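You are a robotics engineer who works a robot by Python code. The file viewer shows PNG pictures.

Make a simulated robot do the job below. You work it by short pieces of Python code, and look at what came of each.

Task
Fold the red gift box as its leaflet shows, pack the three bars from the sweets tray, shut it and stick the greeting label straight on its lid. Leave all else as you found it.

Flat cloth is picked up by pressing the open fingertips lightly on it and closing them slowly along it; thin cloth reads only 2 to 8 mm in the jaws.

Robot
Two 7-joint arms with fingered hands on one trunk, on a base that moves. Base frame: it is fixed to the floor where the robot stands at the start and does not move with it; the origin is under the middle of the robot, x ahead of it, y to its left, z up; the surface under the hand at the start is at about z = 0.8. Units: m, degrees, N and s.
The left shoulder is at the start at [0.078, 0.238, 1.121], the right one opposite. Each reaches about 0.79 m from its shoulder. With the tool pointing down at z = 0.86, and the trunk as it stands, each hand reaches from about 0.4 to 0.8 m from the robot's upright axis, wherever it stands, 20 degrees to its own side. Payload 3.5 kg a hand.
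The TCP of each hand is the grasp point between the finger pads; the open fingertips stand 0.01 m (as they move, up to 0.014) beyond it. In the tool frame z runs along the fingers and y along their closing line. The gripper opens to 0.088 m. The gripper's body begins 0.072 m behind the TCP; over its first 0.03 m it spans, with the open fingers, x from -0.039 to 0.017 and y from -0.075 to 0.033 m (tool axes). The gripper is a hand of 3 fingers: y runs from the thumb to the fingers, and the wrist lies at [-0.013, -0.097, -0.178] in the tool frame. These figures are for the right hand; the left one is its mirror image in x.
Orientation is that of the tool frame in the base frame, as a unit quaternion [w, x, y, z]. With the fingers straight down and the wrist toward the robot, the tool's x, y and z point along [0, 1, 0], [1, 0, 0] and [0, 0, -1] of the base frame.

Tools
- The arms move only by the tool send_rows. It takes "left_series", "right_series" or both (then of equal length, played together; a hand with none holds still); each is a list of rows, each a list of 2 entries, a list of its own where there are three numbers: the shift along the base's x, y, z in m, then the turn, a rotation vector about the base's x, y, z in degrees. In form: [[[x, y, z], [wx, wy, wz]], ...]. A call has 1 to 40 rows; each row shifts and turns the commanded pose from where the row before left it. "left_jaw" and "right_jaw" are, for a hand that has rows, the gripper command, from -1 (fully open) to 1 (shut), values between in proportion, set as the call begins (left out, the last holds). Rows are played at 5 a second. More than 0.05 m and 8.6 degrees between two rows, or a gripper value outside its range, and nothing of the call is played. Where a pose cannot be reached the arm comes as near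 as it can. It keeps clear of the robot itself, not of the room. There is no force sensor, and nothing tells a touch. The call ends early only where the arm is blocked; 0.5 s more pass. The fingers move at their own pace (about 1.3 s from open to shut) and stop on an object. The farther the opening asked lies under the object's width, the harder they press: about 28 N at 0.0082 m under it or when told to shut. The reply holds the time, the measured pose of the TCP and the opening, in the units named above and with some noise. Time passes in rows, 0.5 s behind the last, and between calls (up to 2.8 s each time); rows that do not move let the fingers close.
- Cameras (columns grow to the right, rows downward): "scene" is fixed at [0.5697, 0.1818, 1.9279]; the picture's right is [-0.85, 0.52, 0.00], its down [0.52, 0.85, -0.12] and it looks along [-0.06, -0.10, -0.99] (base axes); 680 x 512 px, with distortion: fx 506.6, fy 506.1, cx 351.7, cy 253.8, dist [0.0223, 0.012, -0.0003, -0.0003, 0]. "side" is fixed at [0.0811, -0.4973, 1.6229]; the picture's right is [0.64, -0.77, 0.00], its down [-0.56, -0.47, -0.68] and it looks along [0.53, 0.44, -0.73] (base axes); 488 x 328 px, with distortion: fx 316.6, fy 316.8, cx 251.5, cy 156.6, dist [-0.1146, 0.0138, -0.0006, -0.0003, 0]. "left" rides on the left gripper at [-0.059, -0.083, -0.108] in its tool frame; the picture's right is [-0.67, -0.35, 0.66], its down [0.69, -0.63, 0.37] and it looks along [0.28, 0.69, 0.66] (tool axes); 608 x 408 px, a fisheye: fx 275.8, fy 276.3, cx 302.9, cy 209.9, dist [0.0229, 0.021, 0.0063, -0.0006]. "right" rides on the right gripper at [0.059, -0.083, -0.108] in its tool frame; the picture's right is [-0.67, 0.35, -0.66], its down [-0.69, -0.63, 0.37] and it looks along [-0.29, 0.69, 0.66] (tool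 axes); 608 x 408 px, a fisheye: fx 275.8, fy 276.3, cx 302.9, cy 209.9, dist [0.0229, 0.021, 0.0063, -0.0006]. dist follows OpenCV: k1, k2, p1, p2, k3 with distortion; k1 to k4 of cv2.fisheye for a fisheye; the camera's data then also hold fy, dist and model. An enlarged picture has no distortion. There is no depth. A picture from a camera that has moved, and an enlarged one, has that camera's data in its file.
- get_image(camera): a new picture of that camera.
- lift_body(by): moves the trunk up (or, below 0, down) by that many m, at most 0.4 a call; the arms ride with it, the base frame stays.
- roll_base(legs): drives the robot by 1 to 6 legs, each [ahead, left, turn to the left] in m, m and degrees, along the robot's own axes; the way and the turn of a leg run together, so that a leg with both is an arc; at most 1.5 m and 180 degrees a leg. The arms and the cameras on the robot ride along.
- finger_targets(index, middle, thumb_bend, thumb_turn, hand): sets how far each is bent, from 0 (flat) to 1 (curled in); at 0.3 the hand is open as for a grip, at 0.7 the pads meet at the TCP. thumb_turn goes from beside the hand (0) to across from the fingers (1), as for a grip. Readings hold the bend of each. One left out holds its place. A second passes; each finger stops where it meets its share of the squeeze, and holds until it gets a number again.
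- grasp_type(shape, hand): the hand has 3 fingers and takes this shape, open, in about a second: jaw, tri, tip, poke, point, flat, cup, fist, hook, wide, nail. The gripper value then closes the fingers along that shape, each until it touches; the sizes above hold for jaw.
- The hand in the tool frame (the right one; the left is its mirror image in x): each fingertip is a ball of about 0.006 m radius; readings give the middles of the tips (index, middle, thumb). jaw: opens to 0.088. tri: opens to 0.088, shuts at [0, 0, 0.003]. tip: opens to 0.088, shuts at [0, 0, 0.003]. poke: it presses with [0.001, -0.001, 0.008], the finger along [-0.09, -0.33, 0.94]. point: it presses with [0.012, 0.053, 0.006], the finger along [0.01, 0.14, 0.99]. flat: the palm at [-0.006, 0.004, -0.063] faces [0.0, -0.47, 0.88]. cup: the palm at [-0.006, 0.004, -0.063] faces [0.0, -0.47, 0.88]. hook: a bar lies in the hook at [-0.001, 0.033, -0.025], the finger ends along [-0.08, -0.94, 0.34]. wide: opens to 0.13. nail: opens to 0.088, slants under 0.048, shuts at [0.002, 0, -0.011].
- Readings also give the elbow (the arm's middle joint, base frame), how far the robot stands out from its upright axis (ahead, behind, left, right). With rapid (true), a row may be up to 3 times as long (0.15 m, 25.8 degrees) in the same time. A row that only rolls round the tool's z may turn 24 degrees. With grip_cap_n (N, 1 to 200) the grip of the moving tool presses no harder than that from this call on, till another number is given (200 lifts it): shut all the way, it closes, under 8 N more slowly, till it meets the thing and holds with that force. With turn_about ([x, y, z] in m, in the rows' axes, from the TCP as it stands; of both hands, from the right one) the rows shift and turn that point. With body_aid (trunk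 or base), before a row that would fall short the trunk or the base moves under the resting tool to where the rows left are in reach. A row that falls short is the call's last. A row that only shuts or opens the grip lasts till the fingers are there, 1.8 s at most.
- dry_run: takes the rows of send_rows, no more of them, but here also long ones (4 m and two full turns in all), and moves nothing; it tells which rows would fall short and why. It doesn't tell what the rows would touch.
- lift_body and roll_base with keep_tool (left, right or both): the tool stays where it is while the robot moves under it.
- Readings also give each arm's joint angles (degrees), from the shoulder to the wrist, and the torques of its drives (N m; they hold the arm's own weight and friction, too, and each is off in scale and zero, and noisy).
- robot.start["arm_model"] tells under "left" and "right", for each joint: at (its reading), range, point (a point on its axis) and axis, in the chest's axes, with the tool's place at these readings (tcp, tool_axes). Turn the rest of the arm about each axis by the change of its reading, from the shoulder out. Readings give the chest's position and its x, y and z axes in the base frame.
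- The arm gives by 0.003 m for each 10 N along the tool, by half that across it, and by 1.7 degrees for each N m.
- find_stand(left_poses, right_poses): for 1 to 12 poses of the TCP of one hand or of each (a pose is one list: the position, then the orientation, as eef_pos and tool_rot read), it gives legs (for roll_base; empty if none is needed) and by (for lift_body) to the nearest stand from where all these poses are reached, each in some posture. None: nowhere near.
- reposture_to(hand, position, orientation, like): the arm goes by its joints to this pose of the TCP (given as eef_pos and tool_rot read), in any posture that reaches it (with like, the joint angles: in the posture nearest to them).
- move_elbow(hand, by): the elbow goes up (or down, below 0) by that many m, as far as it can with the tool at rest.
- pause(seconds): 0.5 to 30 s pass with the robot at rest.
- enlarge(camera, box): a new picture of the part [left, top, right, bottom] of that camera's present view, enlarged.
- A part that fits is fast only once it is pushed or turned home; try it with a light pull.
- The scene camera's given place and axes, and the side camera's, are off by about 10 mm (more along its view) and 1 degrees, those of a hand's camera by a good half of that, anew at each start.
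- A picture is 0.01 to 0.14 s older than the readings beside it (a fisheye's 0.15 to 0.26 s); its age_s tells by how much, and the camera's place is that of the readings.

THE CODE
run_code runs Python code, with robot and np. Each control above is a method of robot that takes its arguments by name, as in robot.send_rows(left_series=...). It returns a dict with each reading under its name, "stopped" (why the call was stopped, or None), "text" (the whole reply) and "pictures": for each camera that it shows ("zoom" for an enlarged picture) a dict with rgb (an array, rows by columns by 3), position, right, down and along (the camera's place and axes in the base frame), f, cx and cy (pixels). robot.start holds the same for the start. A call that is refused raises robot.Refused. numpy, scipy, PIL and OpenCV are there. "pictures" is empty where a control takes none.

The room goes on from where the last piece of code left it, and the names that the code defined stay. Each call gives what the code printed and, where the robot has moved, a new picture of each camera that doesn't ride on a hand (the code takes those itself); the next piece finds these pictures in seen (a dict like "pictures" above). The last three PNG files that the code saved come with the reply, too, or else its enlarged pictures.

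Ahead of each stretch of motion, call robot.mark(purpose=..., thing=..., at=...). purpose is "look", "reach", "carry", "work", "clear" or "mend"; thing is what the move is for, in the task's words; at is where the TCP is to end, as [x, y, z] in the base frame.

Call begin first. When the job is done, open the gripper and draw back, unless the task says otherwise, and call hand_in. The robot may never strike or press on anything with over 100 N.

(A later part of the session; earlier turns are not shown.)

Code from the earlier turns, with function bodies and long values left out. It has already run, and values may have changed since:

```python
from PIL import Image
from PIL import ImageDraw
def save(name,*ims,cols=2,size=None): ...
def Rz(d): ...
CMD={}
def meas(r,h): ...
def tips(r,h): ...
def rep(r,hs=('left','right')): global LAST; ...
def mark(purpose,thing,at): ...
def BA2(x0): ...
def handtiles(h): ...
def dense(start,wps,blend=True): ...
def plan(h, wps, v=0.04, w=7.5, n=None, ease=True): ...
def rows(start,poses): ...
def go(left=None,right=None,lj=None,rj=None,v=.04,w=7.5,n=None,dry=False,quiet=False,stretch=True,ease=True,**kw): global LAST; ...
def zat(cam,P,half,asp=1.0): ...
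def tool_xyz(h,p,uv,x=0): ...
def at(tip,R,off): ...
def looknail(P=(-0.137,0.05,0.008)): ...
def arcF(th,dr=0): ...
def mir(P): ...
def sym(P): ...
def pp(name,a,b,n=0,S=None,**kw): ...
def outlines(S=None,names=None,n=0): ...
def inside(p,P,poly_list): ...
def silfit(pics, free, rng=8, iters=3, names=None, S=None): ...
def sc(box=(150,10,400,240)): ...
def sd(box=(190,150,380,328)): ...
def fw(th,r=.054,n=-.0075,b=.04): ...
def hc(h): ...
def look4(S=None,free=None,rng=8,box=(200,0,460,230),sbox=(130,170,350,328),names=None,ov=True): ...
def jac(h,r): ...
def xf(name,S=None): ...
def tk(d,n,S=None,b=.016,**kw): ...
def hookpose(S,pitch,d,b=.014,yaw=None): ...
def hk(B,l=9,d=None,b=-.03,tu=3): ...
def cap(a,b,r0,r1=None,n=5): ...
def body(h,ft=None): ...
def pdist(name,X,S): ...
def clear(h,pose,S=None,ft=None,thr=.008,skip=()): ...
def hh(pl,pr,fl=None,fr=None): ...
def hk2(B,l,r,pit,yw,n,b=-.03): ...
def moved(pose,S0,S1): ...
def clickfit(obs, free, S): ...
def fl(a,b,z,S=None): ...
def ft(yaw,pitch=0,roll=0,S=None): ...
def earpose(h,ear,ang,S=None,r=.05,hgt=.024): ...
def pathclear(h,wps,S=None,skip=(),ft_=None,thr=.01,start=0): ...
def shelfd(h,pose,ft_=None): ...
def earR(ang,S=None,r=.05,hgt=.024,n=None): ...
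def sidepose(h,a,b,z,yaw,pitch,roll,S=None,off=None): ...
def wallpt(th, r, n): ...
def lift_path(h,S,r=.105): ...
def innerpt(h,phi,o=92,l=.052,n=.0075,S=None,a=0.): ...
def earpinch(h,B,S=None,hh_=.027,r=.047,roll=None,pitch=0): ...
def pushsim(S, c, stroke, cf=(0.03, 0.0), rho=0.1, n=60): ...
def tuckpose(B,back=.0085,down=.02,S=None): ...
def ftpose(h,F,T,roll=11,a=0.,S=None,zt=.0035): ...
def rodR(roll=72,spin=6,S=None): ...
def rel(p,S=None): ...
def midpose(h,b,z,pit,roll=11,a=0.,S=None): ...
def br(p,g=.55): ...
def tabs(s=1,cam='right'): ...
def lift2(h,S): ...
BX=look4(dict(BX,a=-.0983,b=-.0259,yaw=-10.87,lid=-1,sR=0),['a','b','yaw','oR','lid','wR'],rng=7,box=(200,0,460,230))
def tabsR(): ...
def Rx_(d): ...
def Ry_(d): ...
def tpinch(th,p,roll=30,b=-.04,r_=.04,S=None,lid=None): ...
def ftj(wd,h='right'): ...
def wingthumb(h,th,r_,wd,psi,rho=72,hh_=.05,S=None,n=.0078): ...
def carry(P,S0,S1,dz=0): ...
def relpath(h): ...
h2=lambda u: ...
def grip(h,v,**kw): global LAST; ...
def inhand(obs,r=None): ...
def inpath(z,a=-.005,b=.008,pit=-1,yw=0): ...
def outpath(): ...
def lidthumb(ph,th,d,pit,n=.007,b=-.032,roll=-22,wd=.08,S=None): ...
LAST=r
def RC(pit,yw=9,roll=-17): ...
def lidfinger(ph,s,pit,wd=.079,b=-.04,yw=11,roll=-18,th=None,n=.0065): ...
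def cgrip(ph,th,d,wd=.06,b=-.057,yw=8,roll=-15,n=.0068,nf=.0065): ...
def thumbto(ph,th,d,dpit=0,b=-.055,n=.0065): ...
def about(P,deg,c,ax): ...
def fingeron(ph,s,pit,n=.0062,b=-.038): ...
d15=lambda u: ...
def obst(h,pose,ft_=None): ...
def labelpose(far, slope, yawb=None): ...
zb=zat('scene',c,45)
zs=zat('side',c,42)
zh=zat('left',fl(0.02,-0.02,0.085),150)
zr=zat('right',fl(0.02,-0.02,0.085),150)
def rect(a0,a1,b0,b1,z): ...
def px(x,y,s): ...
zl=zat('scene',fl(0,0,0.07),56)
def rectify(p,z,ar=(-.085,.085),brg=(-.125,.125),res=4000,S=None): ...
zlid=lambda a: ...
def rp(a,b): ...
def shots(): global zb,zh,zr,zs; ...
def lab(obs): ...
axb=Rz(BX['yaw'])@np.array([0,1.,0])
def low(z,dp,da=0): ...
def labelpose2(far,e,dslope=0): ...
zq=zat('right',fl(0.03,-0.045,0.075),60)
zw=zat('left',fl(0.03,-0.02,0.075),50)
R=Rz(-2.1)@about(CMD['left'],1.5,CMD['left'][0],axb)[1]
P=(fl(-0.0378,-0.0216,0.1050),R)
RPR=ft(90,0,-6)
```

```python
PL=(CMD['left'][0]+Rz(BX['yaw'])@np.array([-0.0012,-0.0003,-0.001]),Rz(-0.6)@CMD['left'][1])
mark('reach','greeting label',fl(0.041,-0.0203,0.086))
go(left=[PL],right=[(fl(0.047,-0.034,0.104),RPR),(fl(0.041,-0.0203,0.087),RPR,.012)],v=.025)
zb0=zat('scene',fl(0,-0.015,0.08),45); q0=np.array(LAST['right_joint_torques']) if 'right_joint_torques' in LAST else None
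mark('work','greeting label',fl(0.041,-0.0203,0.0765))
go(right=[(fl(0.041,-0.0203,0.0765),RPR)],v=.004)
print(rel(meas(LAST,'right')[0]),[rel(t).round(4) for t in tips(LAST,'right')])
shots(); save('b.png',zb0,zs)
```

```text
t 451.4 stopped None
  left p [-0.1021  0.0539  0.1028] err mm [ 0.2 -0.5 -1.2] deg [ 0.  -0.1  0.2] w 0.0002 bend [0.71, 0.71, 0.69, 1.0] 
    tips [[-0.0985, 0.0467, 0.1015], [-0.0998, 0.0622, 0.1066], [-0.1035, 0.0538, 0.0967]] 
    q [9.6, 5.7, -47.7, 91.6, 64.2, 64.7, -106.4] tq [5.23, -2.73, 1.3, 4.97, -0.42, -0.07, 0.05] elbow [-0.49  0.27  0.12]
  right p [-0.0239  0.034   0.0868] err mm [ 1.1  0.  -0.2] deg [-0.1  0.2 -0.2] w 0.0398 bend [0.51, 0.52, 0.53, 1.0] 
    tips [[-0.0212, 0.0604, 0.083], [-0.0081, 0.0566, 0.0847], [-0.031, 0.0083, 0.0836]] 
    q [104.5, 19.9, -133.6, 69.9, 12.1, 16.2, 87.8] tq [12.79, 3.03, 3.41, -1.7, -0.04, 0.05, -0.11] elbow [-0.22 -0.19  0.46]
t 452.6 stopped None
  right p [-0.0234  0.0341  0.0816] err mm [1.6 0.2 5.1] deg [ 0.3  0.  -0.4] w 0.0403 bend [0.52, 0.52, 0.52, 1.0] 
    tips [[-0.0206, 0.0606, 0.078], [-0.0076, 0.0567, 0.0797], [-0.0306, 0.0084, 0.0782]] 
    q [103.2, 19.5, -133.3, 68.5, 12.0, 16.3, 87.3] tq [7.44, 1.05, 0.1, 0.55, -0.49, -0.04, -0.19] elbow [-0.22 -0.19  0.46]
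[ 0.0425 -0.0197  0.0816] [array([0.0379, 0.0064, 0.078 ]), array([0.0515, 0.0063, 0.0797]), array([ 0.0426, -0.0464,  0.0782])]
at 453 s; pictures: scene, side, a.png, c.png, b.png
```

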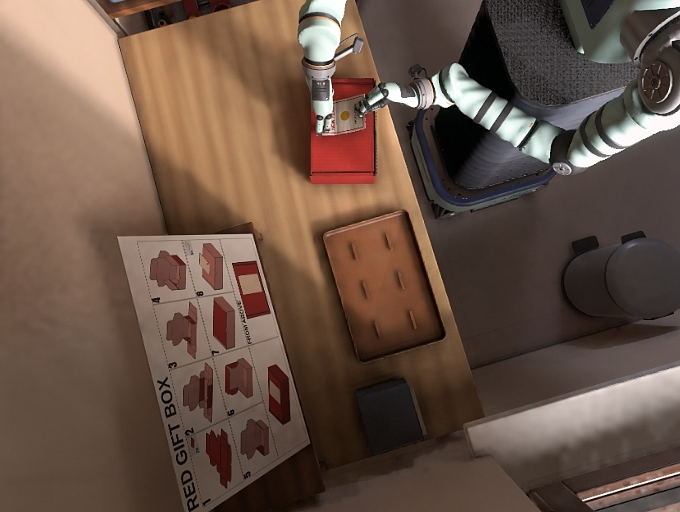

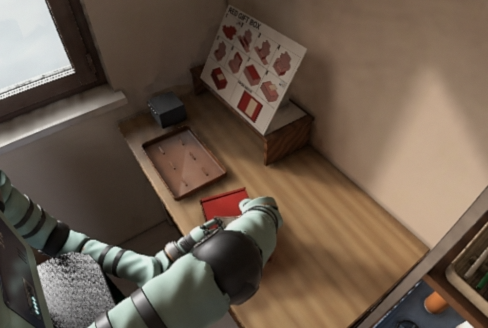

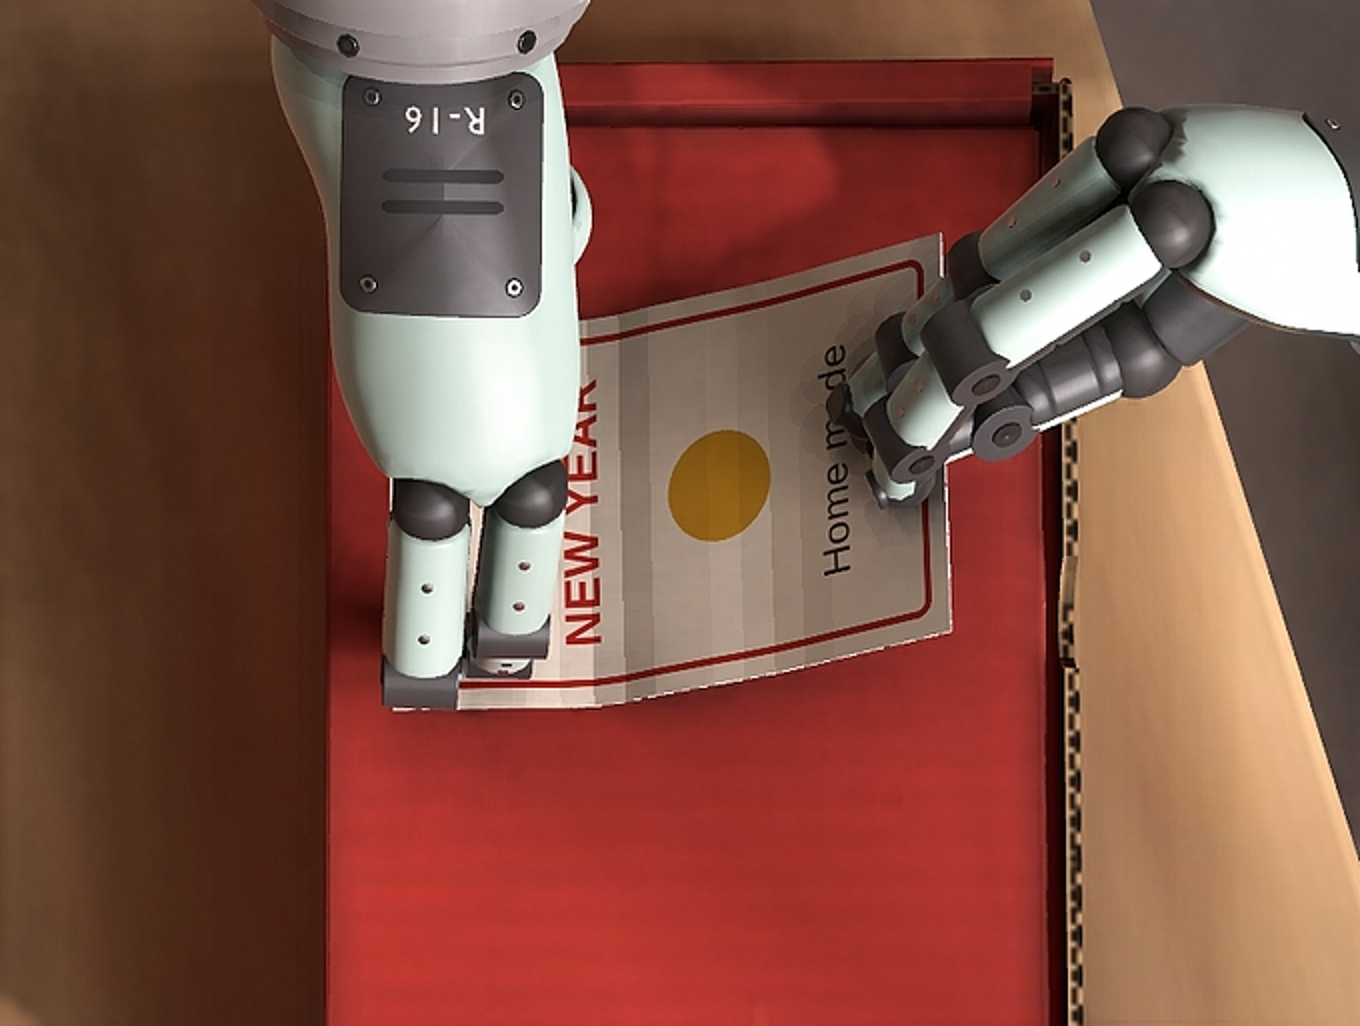

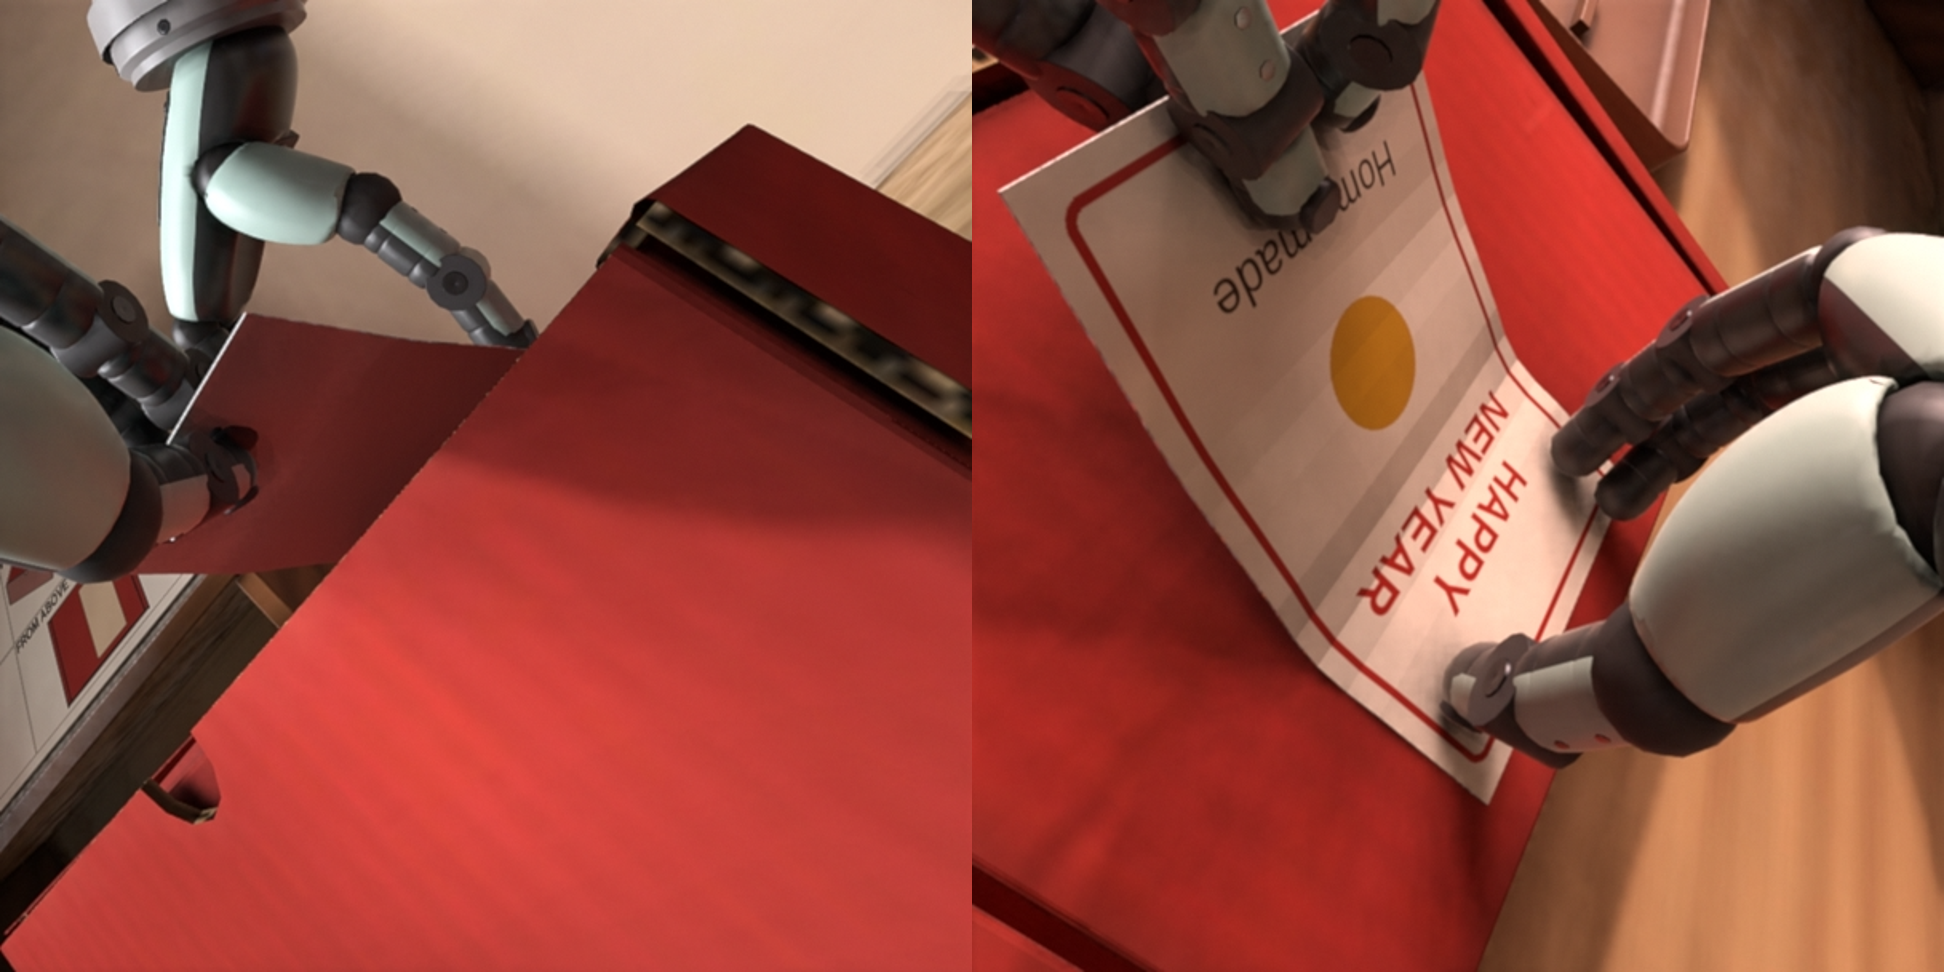

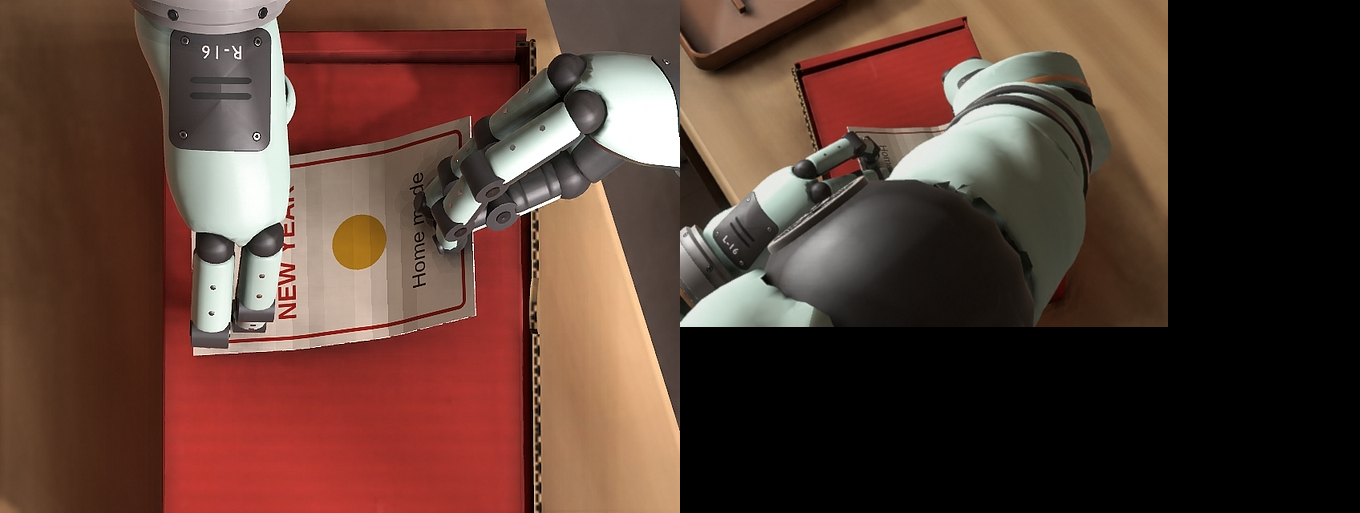

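```python
mark('clear','greeting label',CMD['left'][0])
LAST=robot.finger_targets(index=0.55,middle=0.55,hand='left'); rep(LAST)
shots()
```

```text
t 453.9 stopped None
  left p [-0.103   0.0536  0.1027] err mm [-0.6 -0.8 -1.3] deg [ 0.1 -0.2  0.3] w 0.0069 bend [0.59, 0.56, 0.69, 1.0] 
    tips [[-0.0908, 0.0428, 0.111], [-0.0925, 0.0617, 0.122], [-0.1043, 0.0534, 0.0966]] 
    q [9.6, 5.7, -47.7, 91.5, 64.2, 64.7, -106.2] tq [5.03, -2.81, 1.2, 5.17, -0.48, -0.05, 0.03] elbow [-0.49  0.27  0.12]
  right p [-0.023   0.0343  0.0814] err mm [2.  0.3 4.9] deg [ 0.5  0.2 -0.2] w 0.0399 bend [0.52, 0.52, 0.52, 1.0] 
    tips [[-0.0206, 0.0599, 0.0768], [-0.0073, 0.0569, 0.0795], [-0.0301, 0.0085, 0.0779]] 
    q [103.0, 19.7, -133.0, 68.4, 11.9, 16.4, 87.0] tq [6.9, 1.95, 0.65, 0.41, -0.54, -0.17, -0.25] elbow [-0.22 -0.19  0.46]
at 454 s; pictures: scene, side, a.png, b.png, c.png
```

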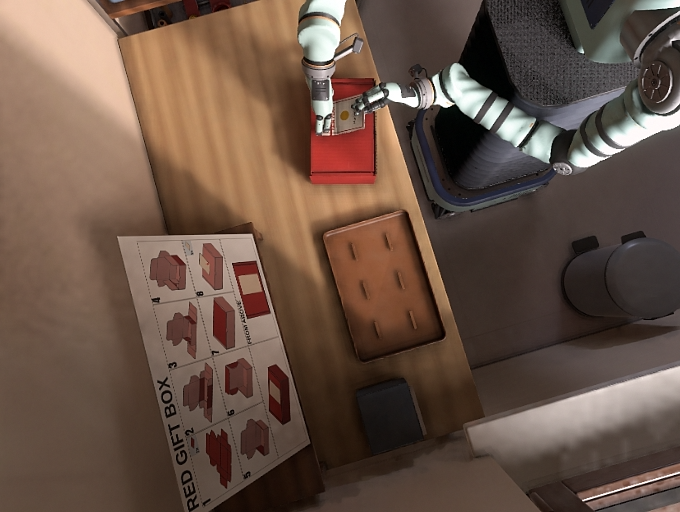

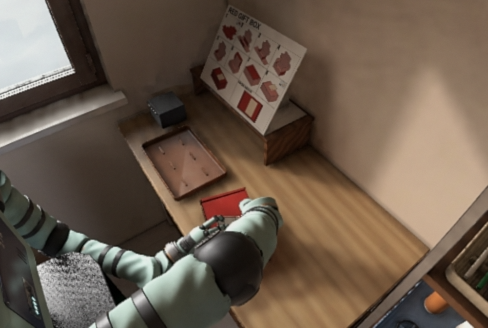

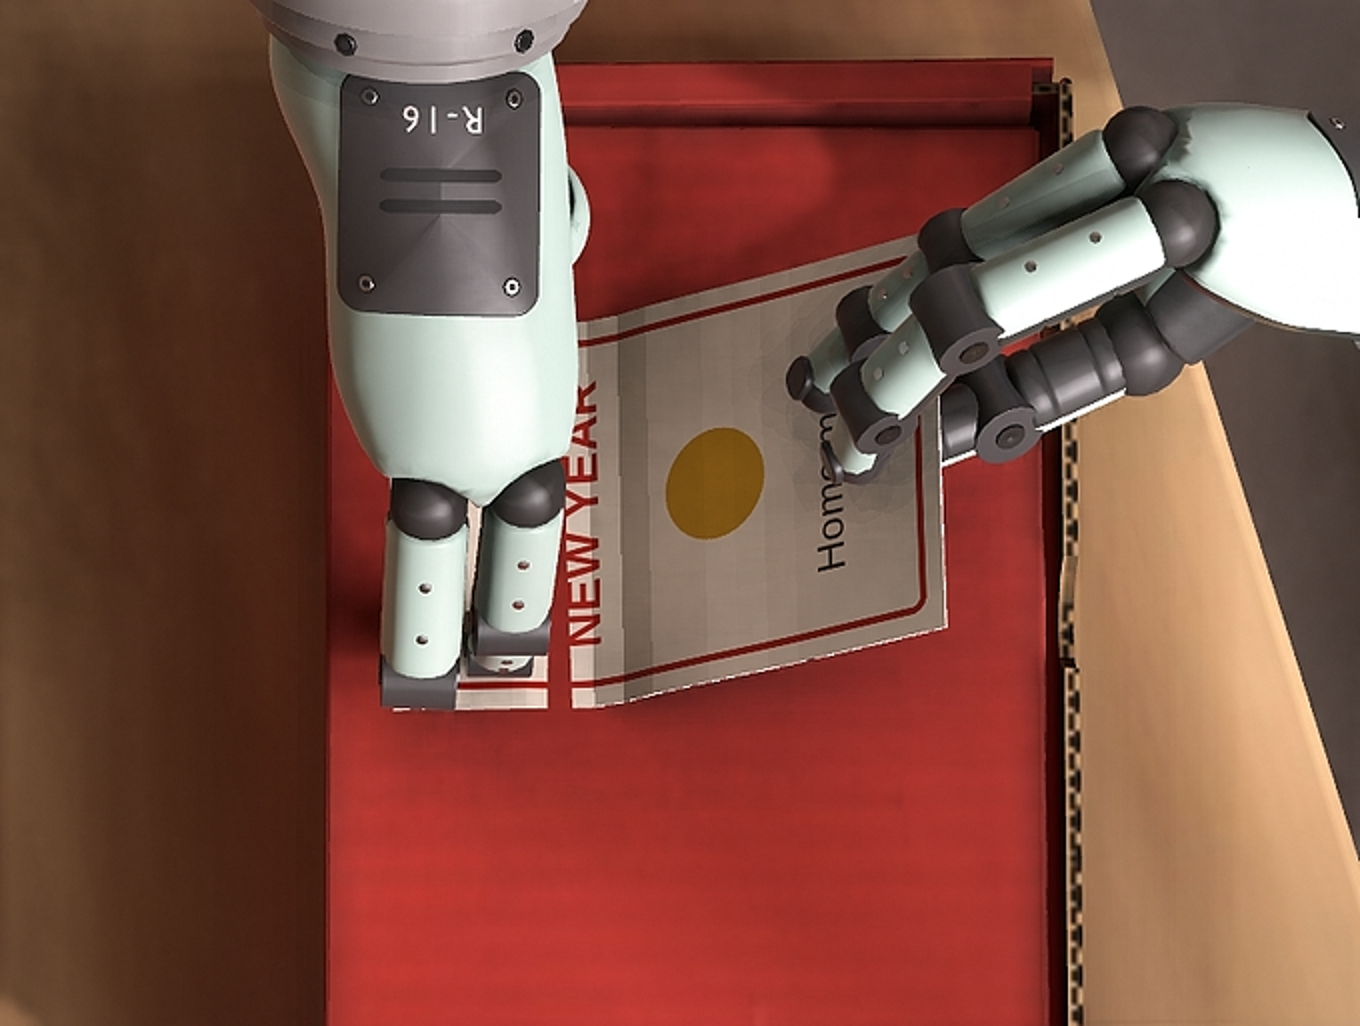

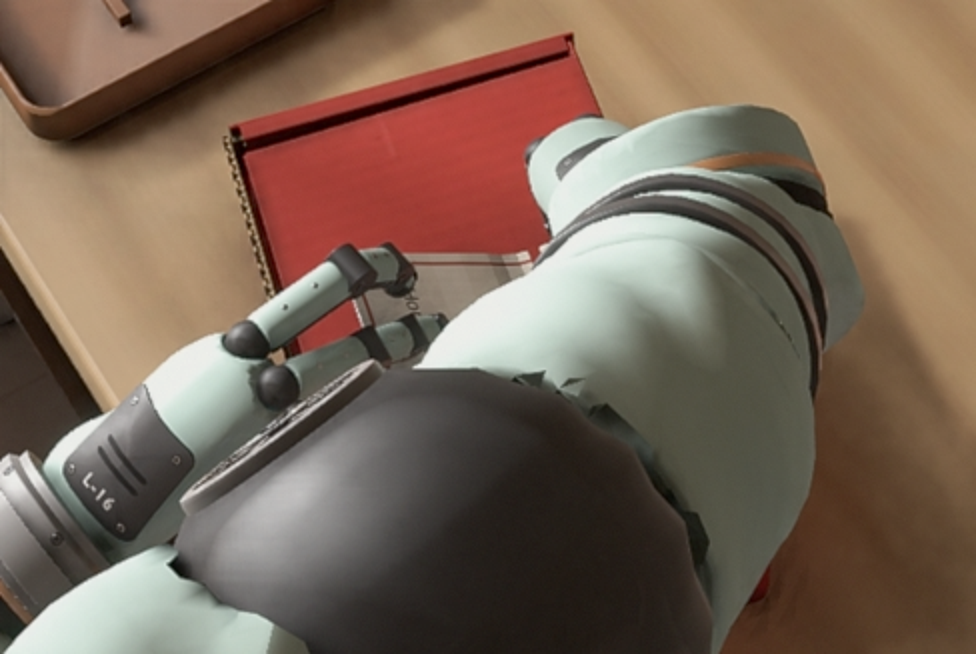

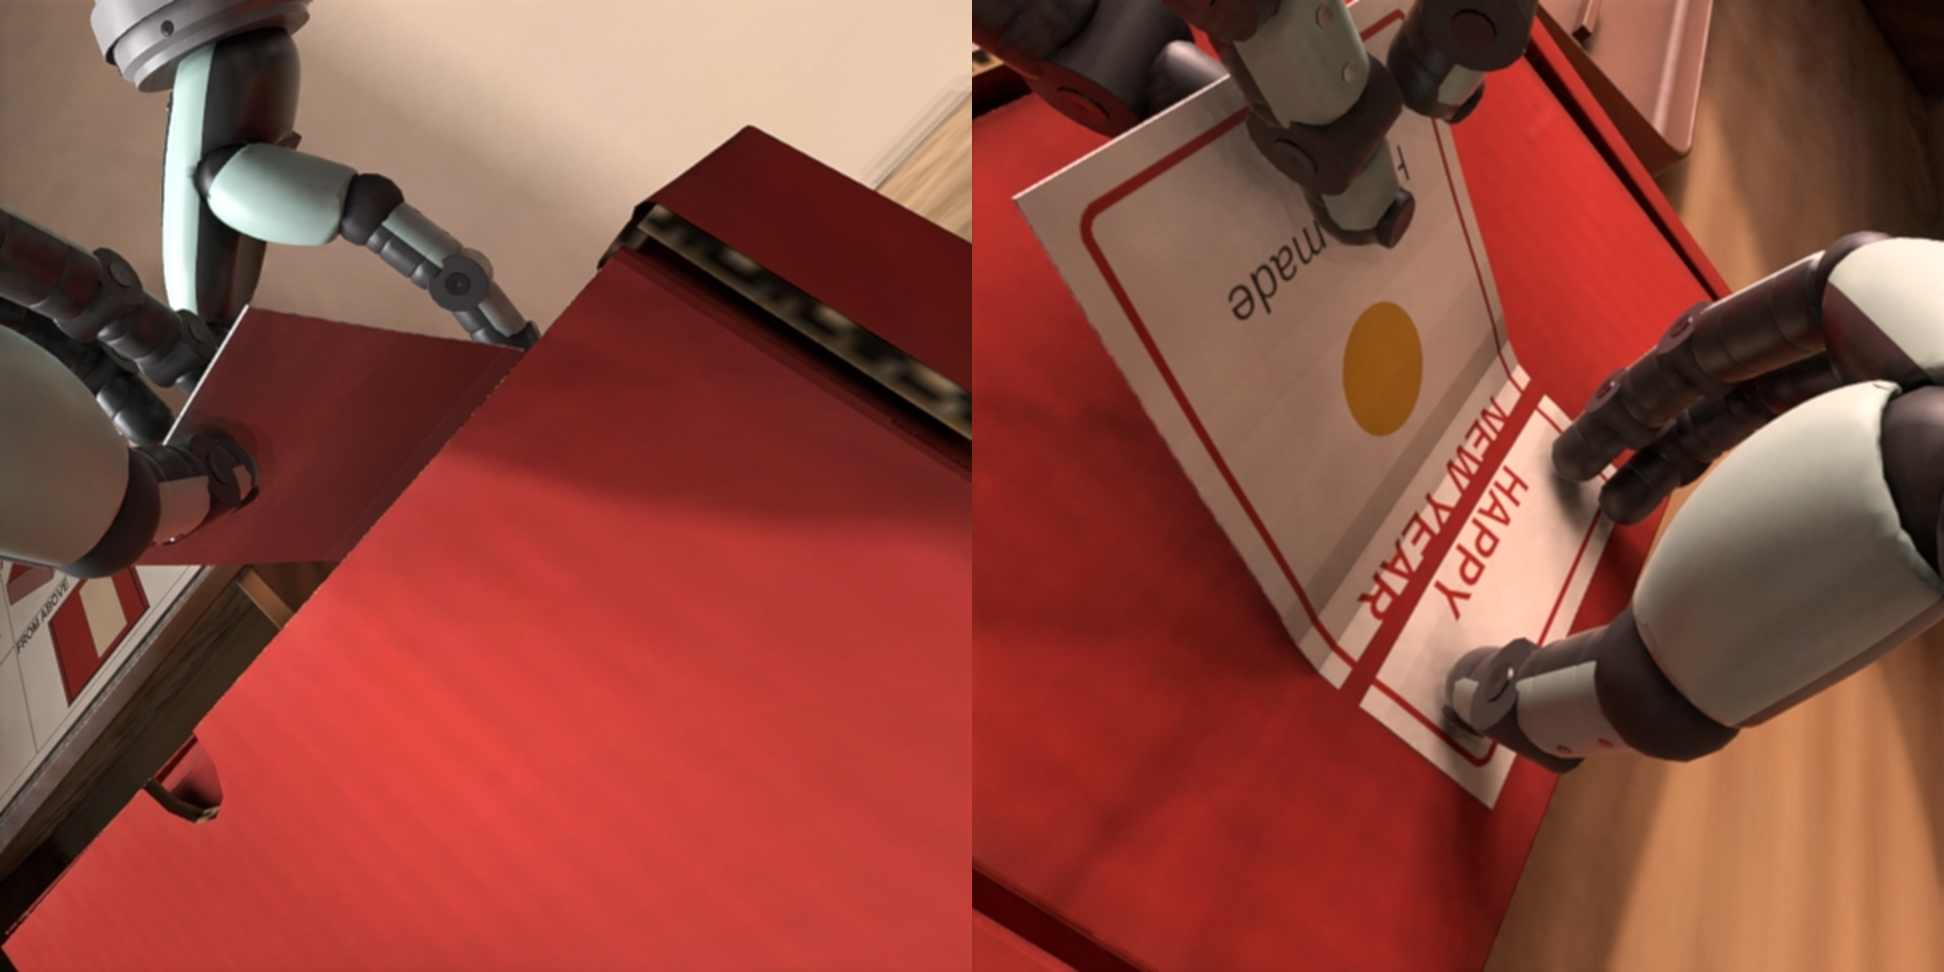

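```python
p0,R0=CMD['left']; r0=rel(p0)
W=[(fl(r0[0]-0.012,r0[1],r0[2]-0.001),R0,.006),(fl(r0[0]-0.034,r0[1],r0[2]-0.001),R0,.008)]
pathclear('left',W)
PK=(fl(-0.125,0.06,0.15),Rz(-12)@about((p0,R0),8,p0,axb)[1])
W2=[(fl(r0[0]-0.052,r0[1]+0.012,r0[2]+0.016),R0,.02),PK]
print(hh(PK,(fl(-0.04,-0.0203,0.074),RPR)),obst('left',PK),PK[0])
if go(left=W+W2,dry=True):
    mark('clear','greeting label',W[-1][0]); go(left=W)
shots()
```

```text
left 5 steps: thumb-F:7@0
(np.float64(0.062), 'f0-palm') {} [-0.1625  0.1568  0.15  ]
10 rows: every row is in reach
t 456.3 stopped None
  left p [-0.1351  0.0648  0.1028] err mm [-0.1  1.  -0.2] deg [ 0.  -0.3  0.3] w 0.0142 bend [0.55, 0.55, 0.69, 1.0] 
    tips [[-0.1212, 0.0586, 0.1221], [-0.1243, 0.0737, 0.1223], [-0.1365, 0.0646, 0.0967]] 
    q [5.2, 8.5, -50.0, 97.0, 62.6, 66.3, -107.7] tq [4.1, -3.06, 1.15, 5.13, -0.39, -0.11, 0.04] elbow [-0.52  0.28  0.11]
at 456 s; pictures: scene, side, a.png, b.png, c.png
```

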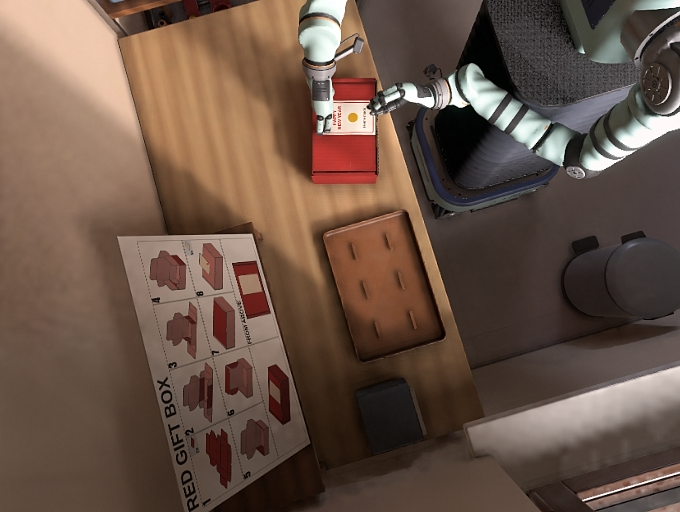

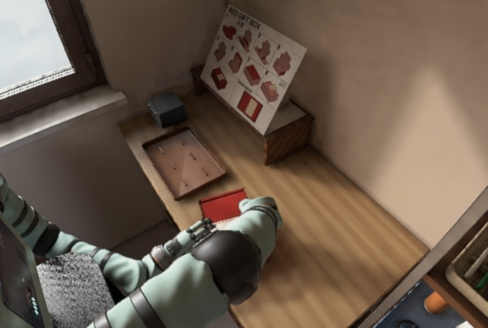

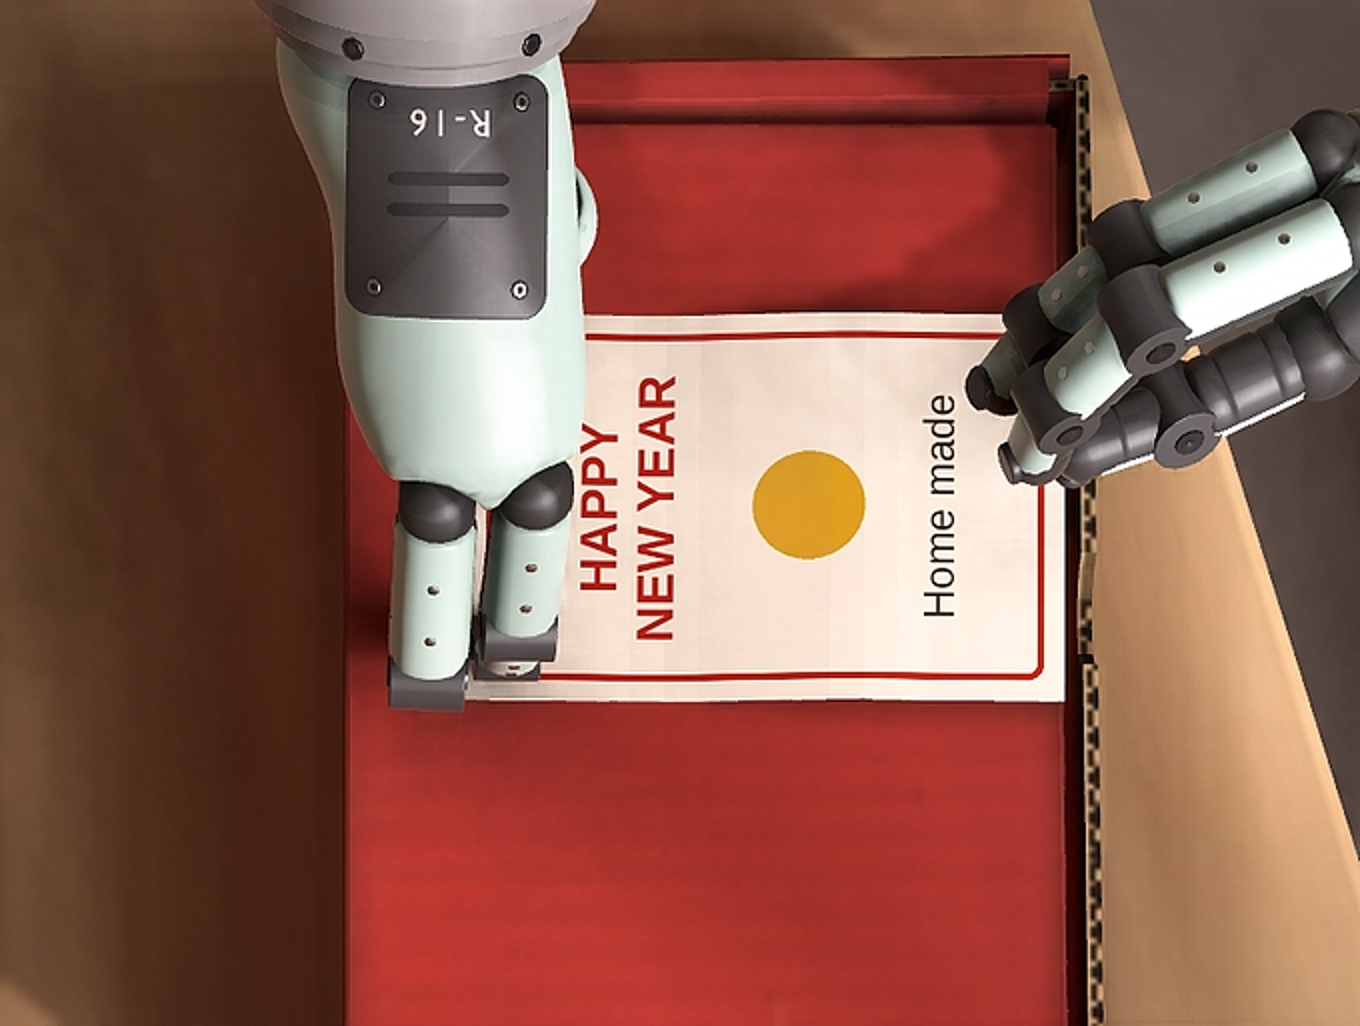

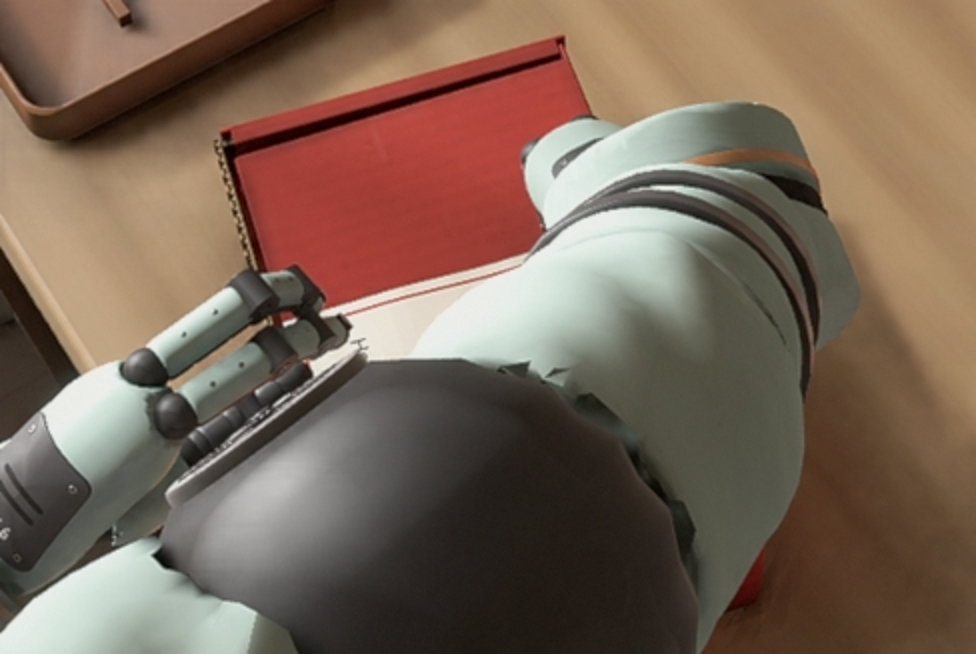

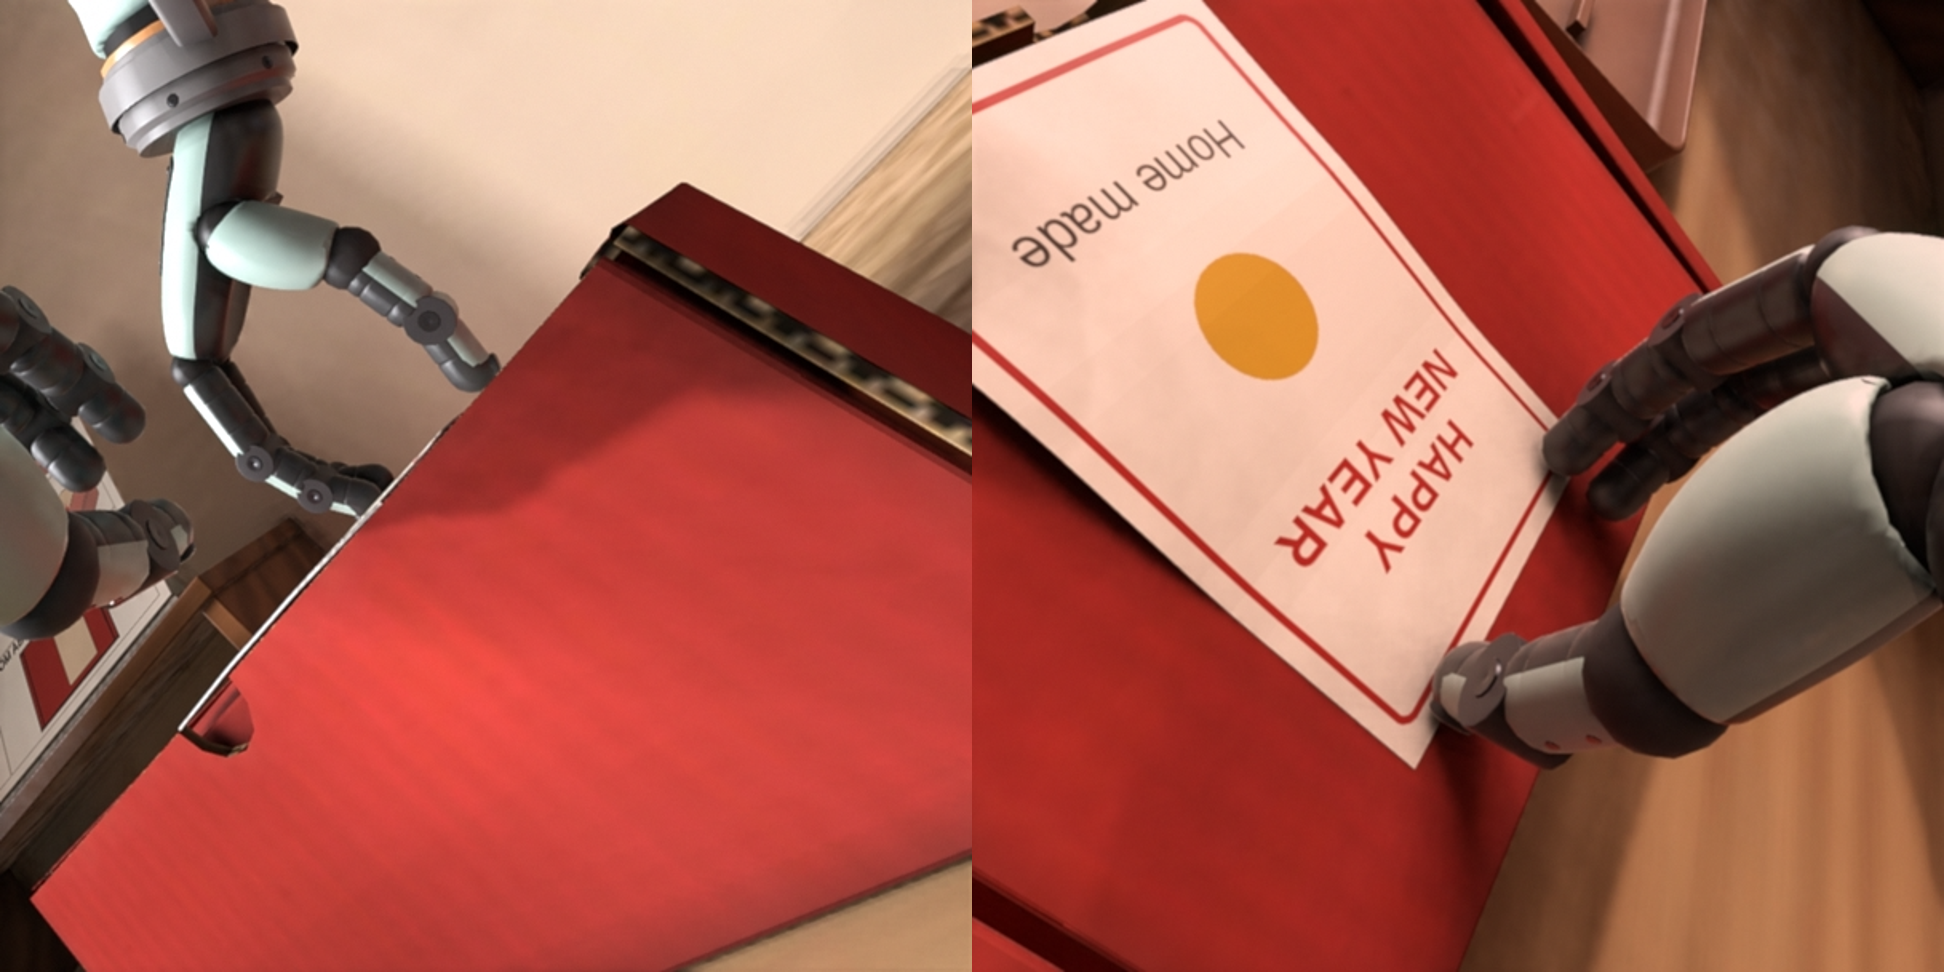

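```python
rep(LAST,['right']); print(rel(meas(LAST,'right')[0]),[rel(t).round(4) for t in tips(LAST,'right')])
def top(name='a.png',S=None):
    global zl
    zl=zat('scene',fl(0,0,0.07),56); im,_,_=rectify(zl,zlid,S=S); I=Image.fromarray(im).resize((1500,1020),Image.BICUBIC); d=ImageDraw.Draw(I)
    rp=lambda a,b:((.125-b)*6000,(.085-a)*6000)
    d.line([rp(.069,.0976),rp(.069,-.0976),rp(-.067,-.0976),rp(-.067,.0976),rp(.069,.0976)],fill=(0,255,0))
    d.line([rp(.0568,.0176),rp(.0568,-.0582),rp(-.0568,-.0582),rp(-.0568,.0176),rp(.0568,.0176)],fill=(0,120,255))
    I.save(name)
top()
z1=zat('right',fl(0.035,-0.045,0.07),55); z2=zat('right',fl(-0.03,-0.055,0.07),75); z3=zat('left',fl(-0.07,-0.02,0.07),60); z4=zat('right',fl(0.04,0.005,0.07),40)
save('b.png',br(z1,.8),br(z2,.8),br(z3,.7),br(z4,.7),size=1.3)
```

```text
t 456.3 stopped None
  right p [-0.0249  0.0343  0.08  ] err mm [0.1 0.3 3.5] deg [ 0.1  0.4 -0.2] w 0.0405 bend [0.52, 0.52, 0.52, 1.0] 
    tips [[-0.0219, 0.0605, 0.076], [-0.0091, 0.0569, 0.078], [-0.032, 0.0085, 0.0767]] 
    q [103.2, 19.3, -133.5, 68.3, 11.9, 16.7, 87.4] tq [8.16, 2.17, 0.31, -1.05, -0.49, -0.65, -0.26] elbow [-0.22 -0.19  0.46]
[ 0.041 -0.02   0.08 ] [array([0.0367, 0.006 , 0.076 ]), array([0.05  , 0.0061, 0.078 ]), array([ 0.0412, -0.0467,  0.0767])]
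at 456 s; pictures: a.png, b.png
```

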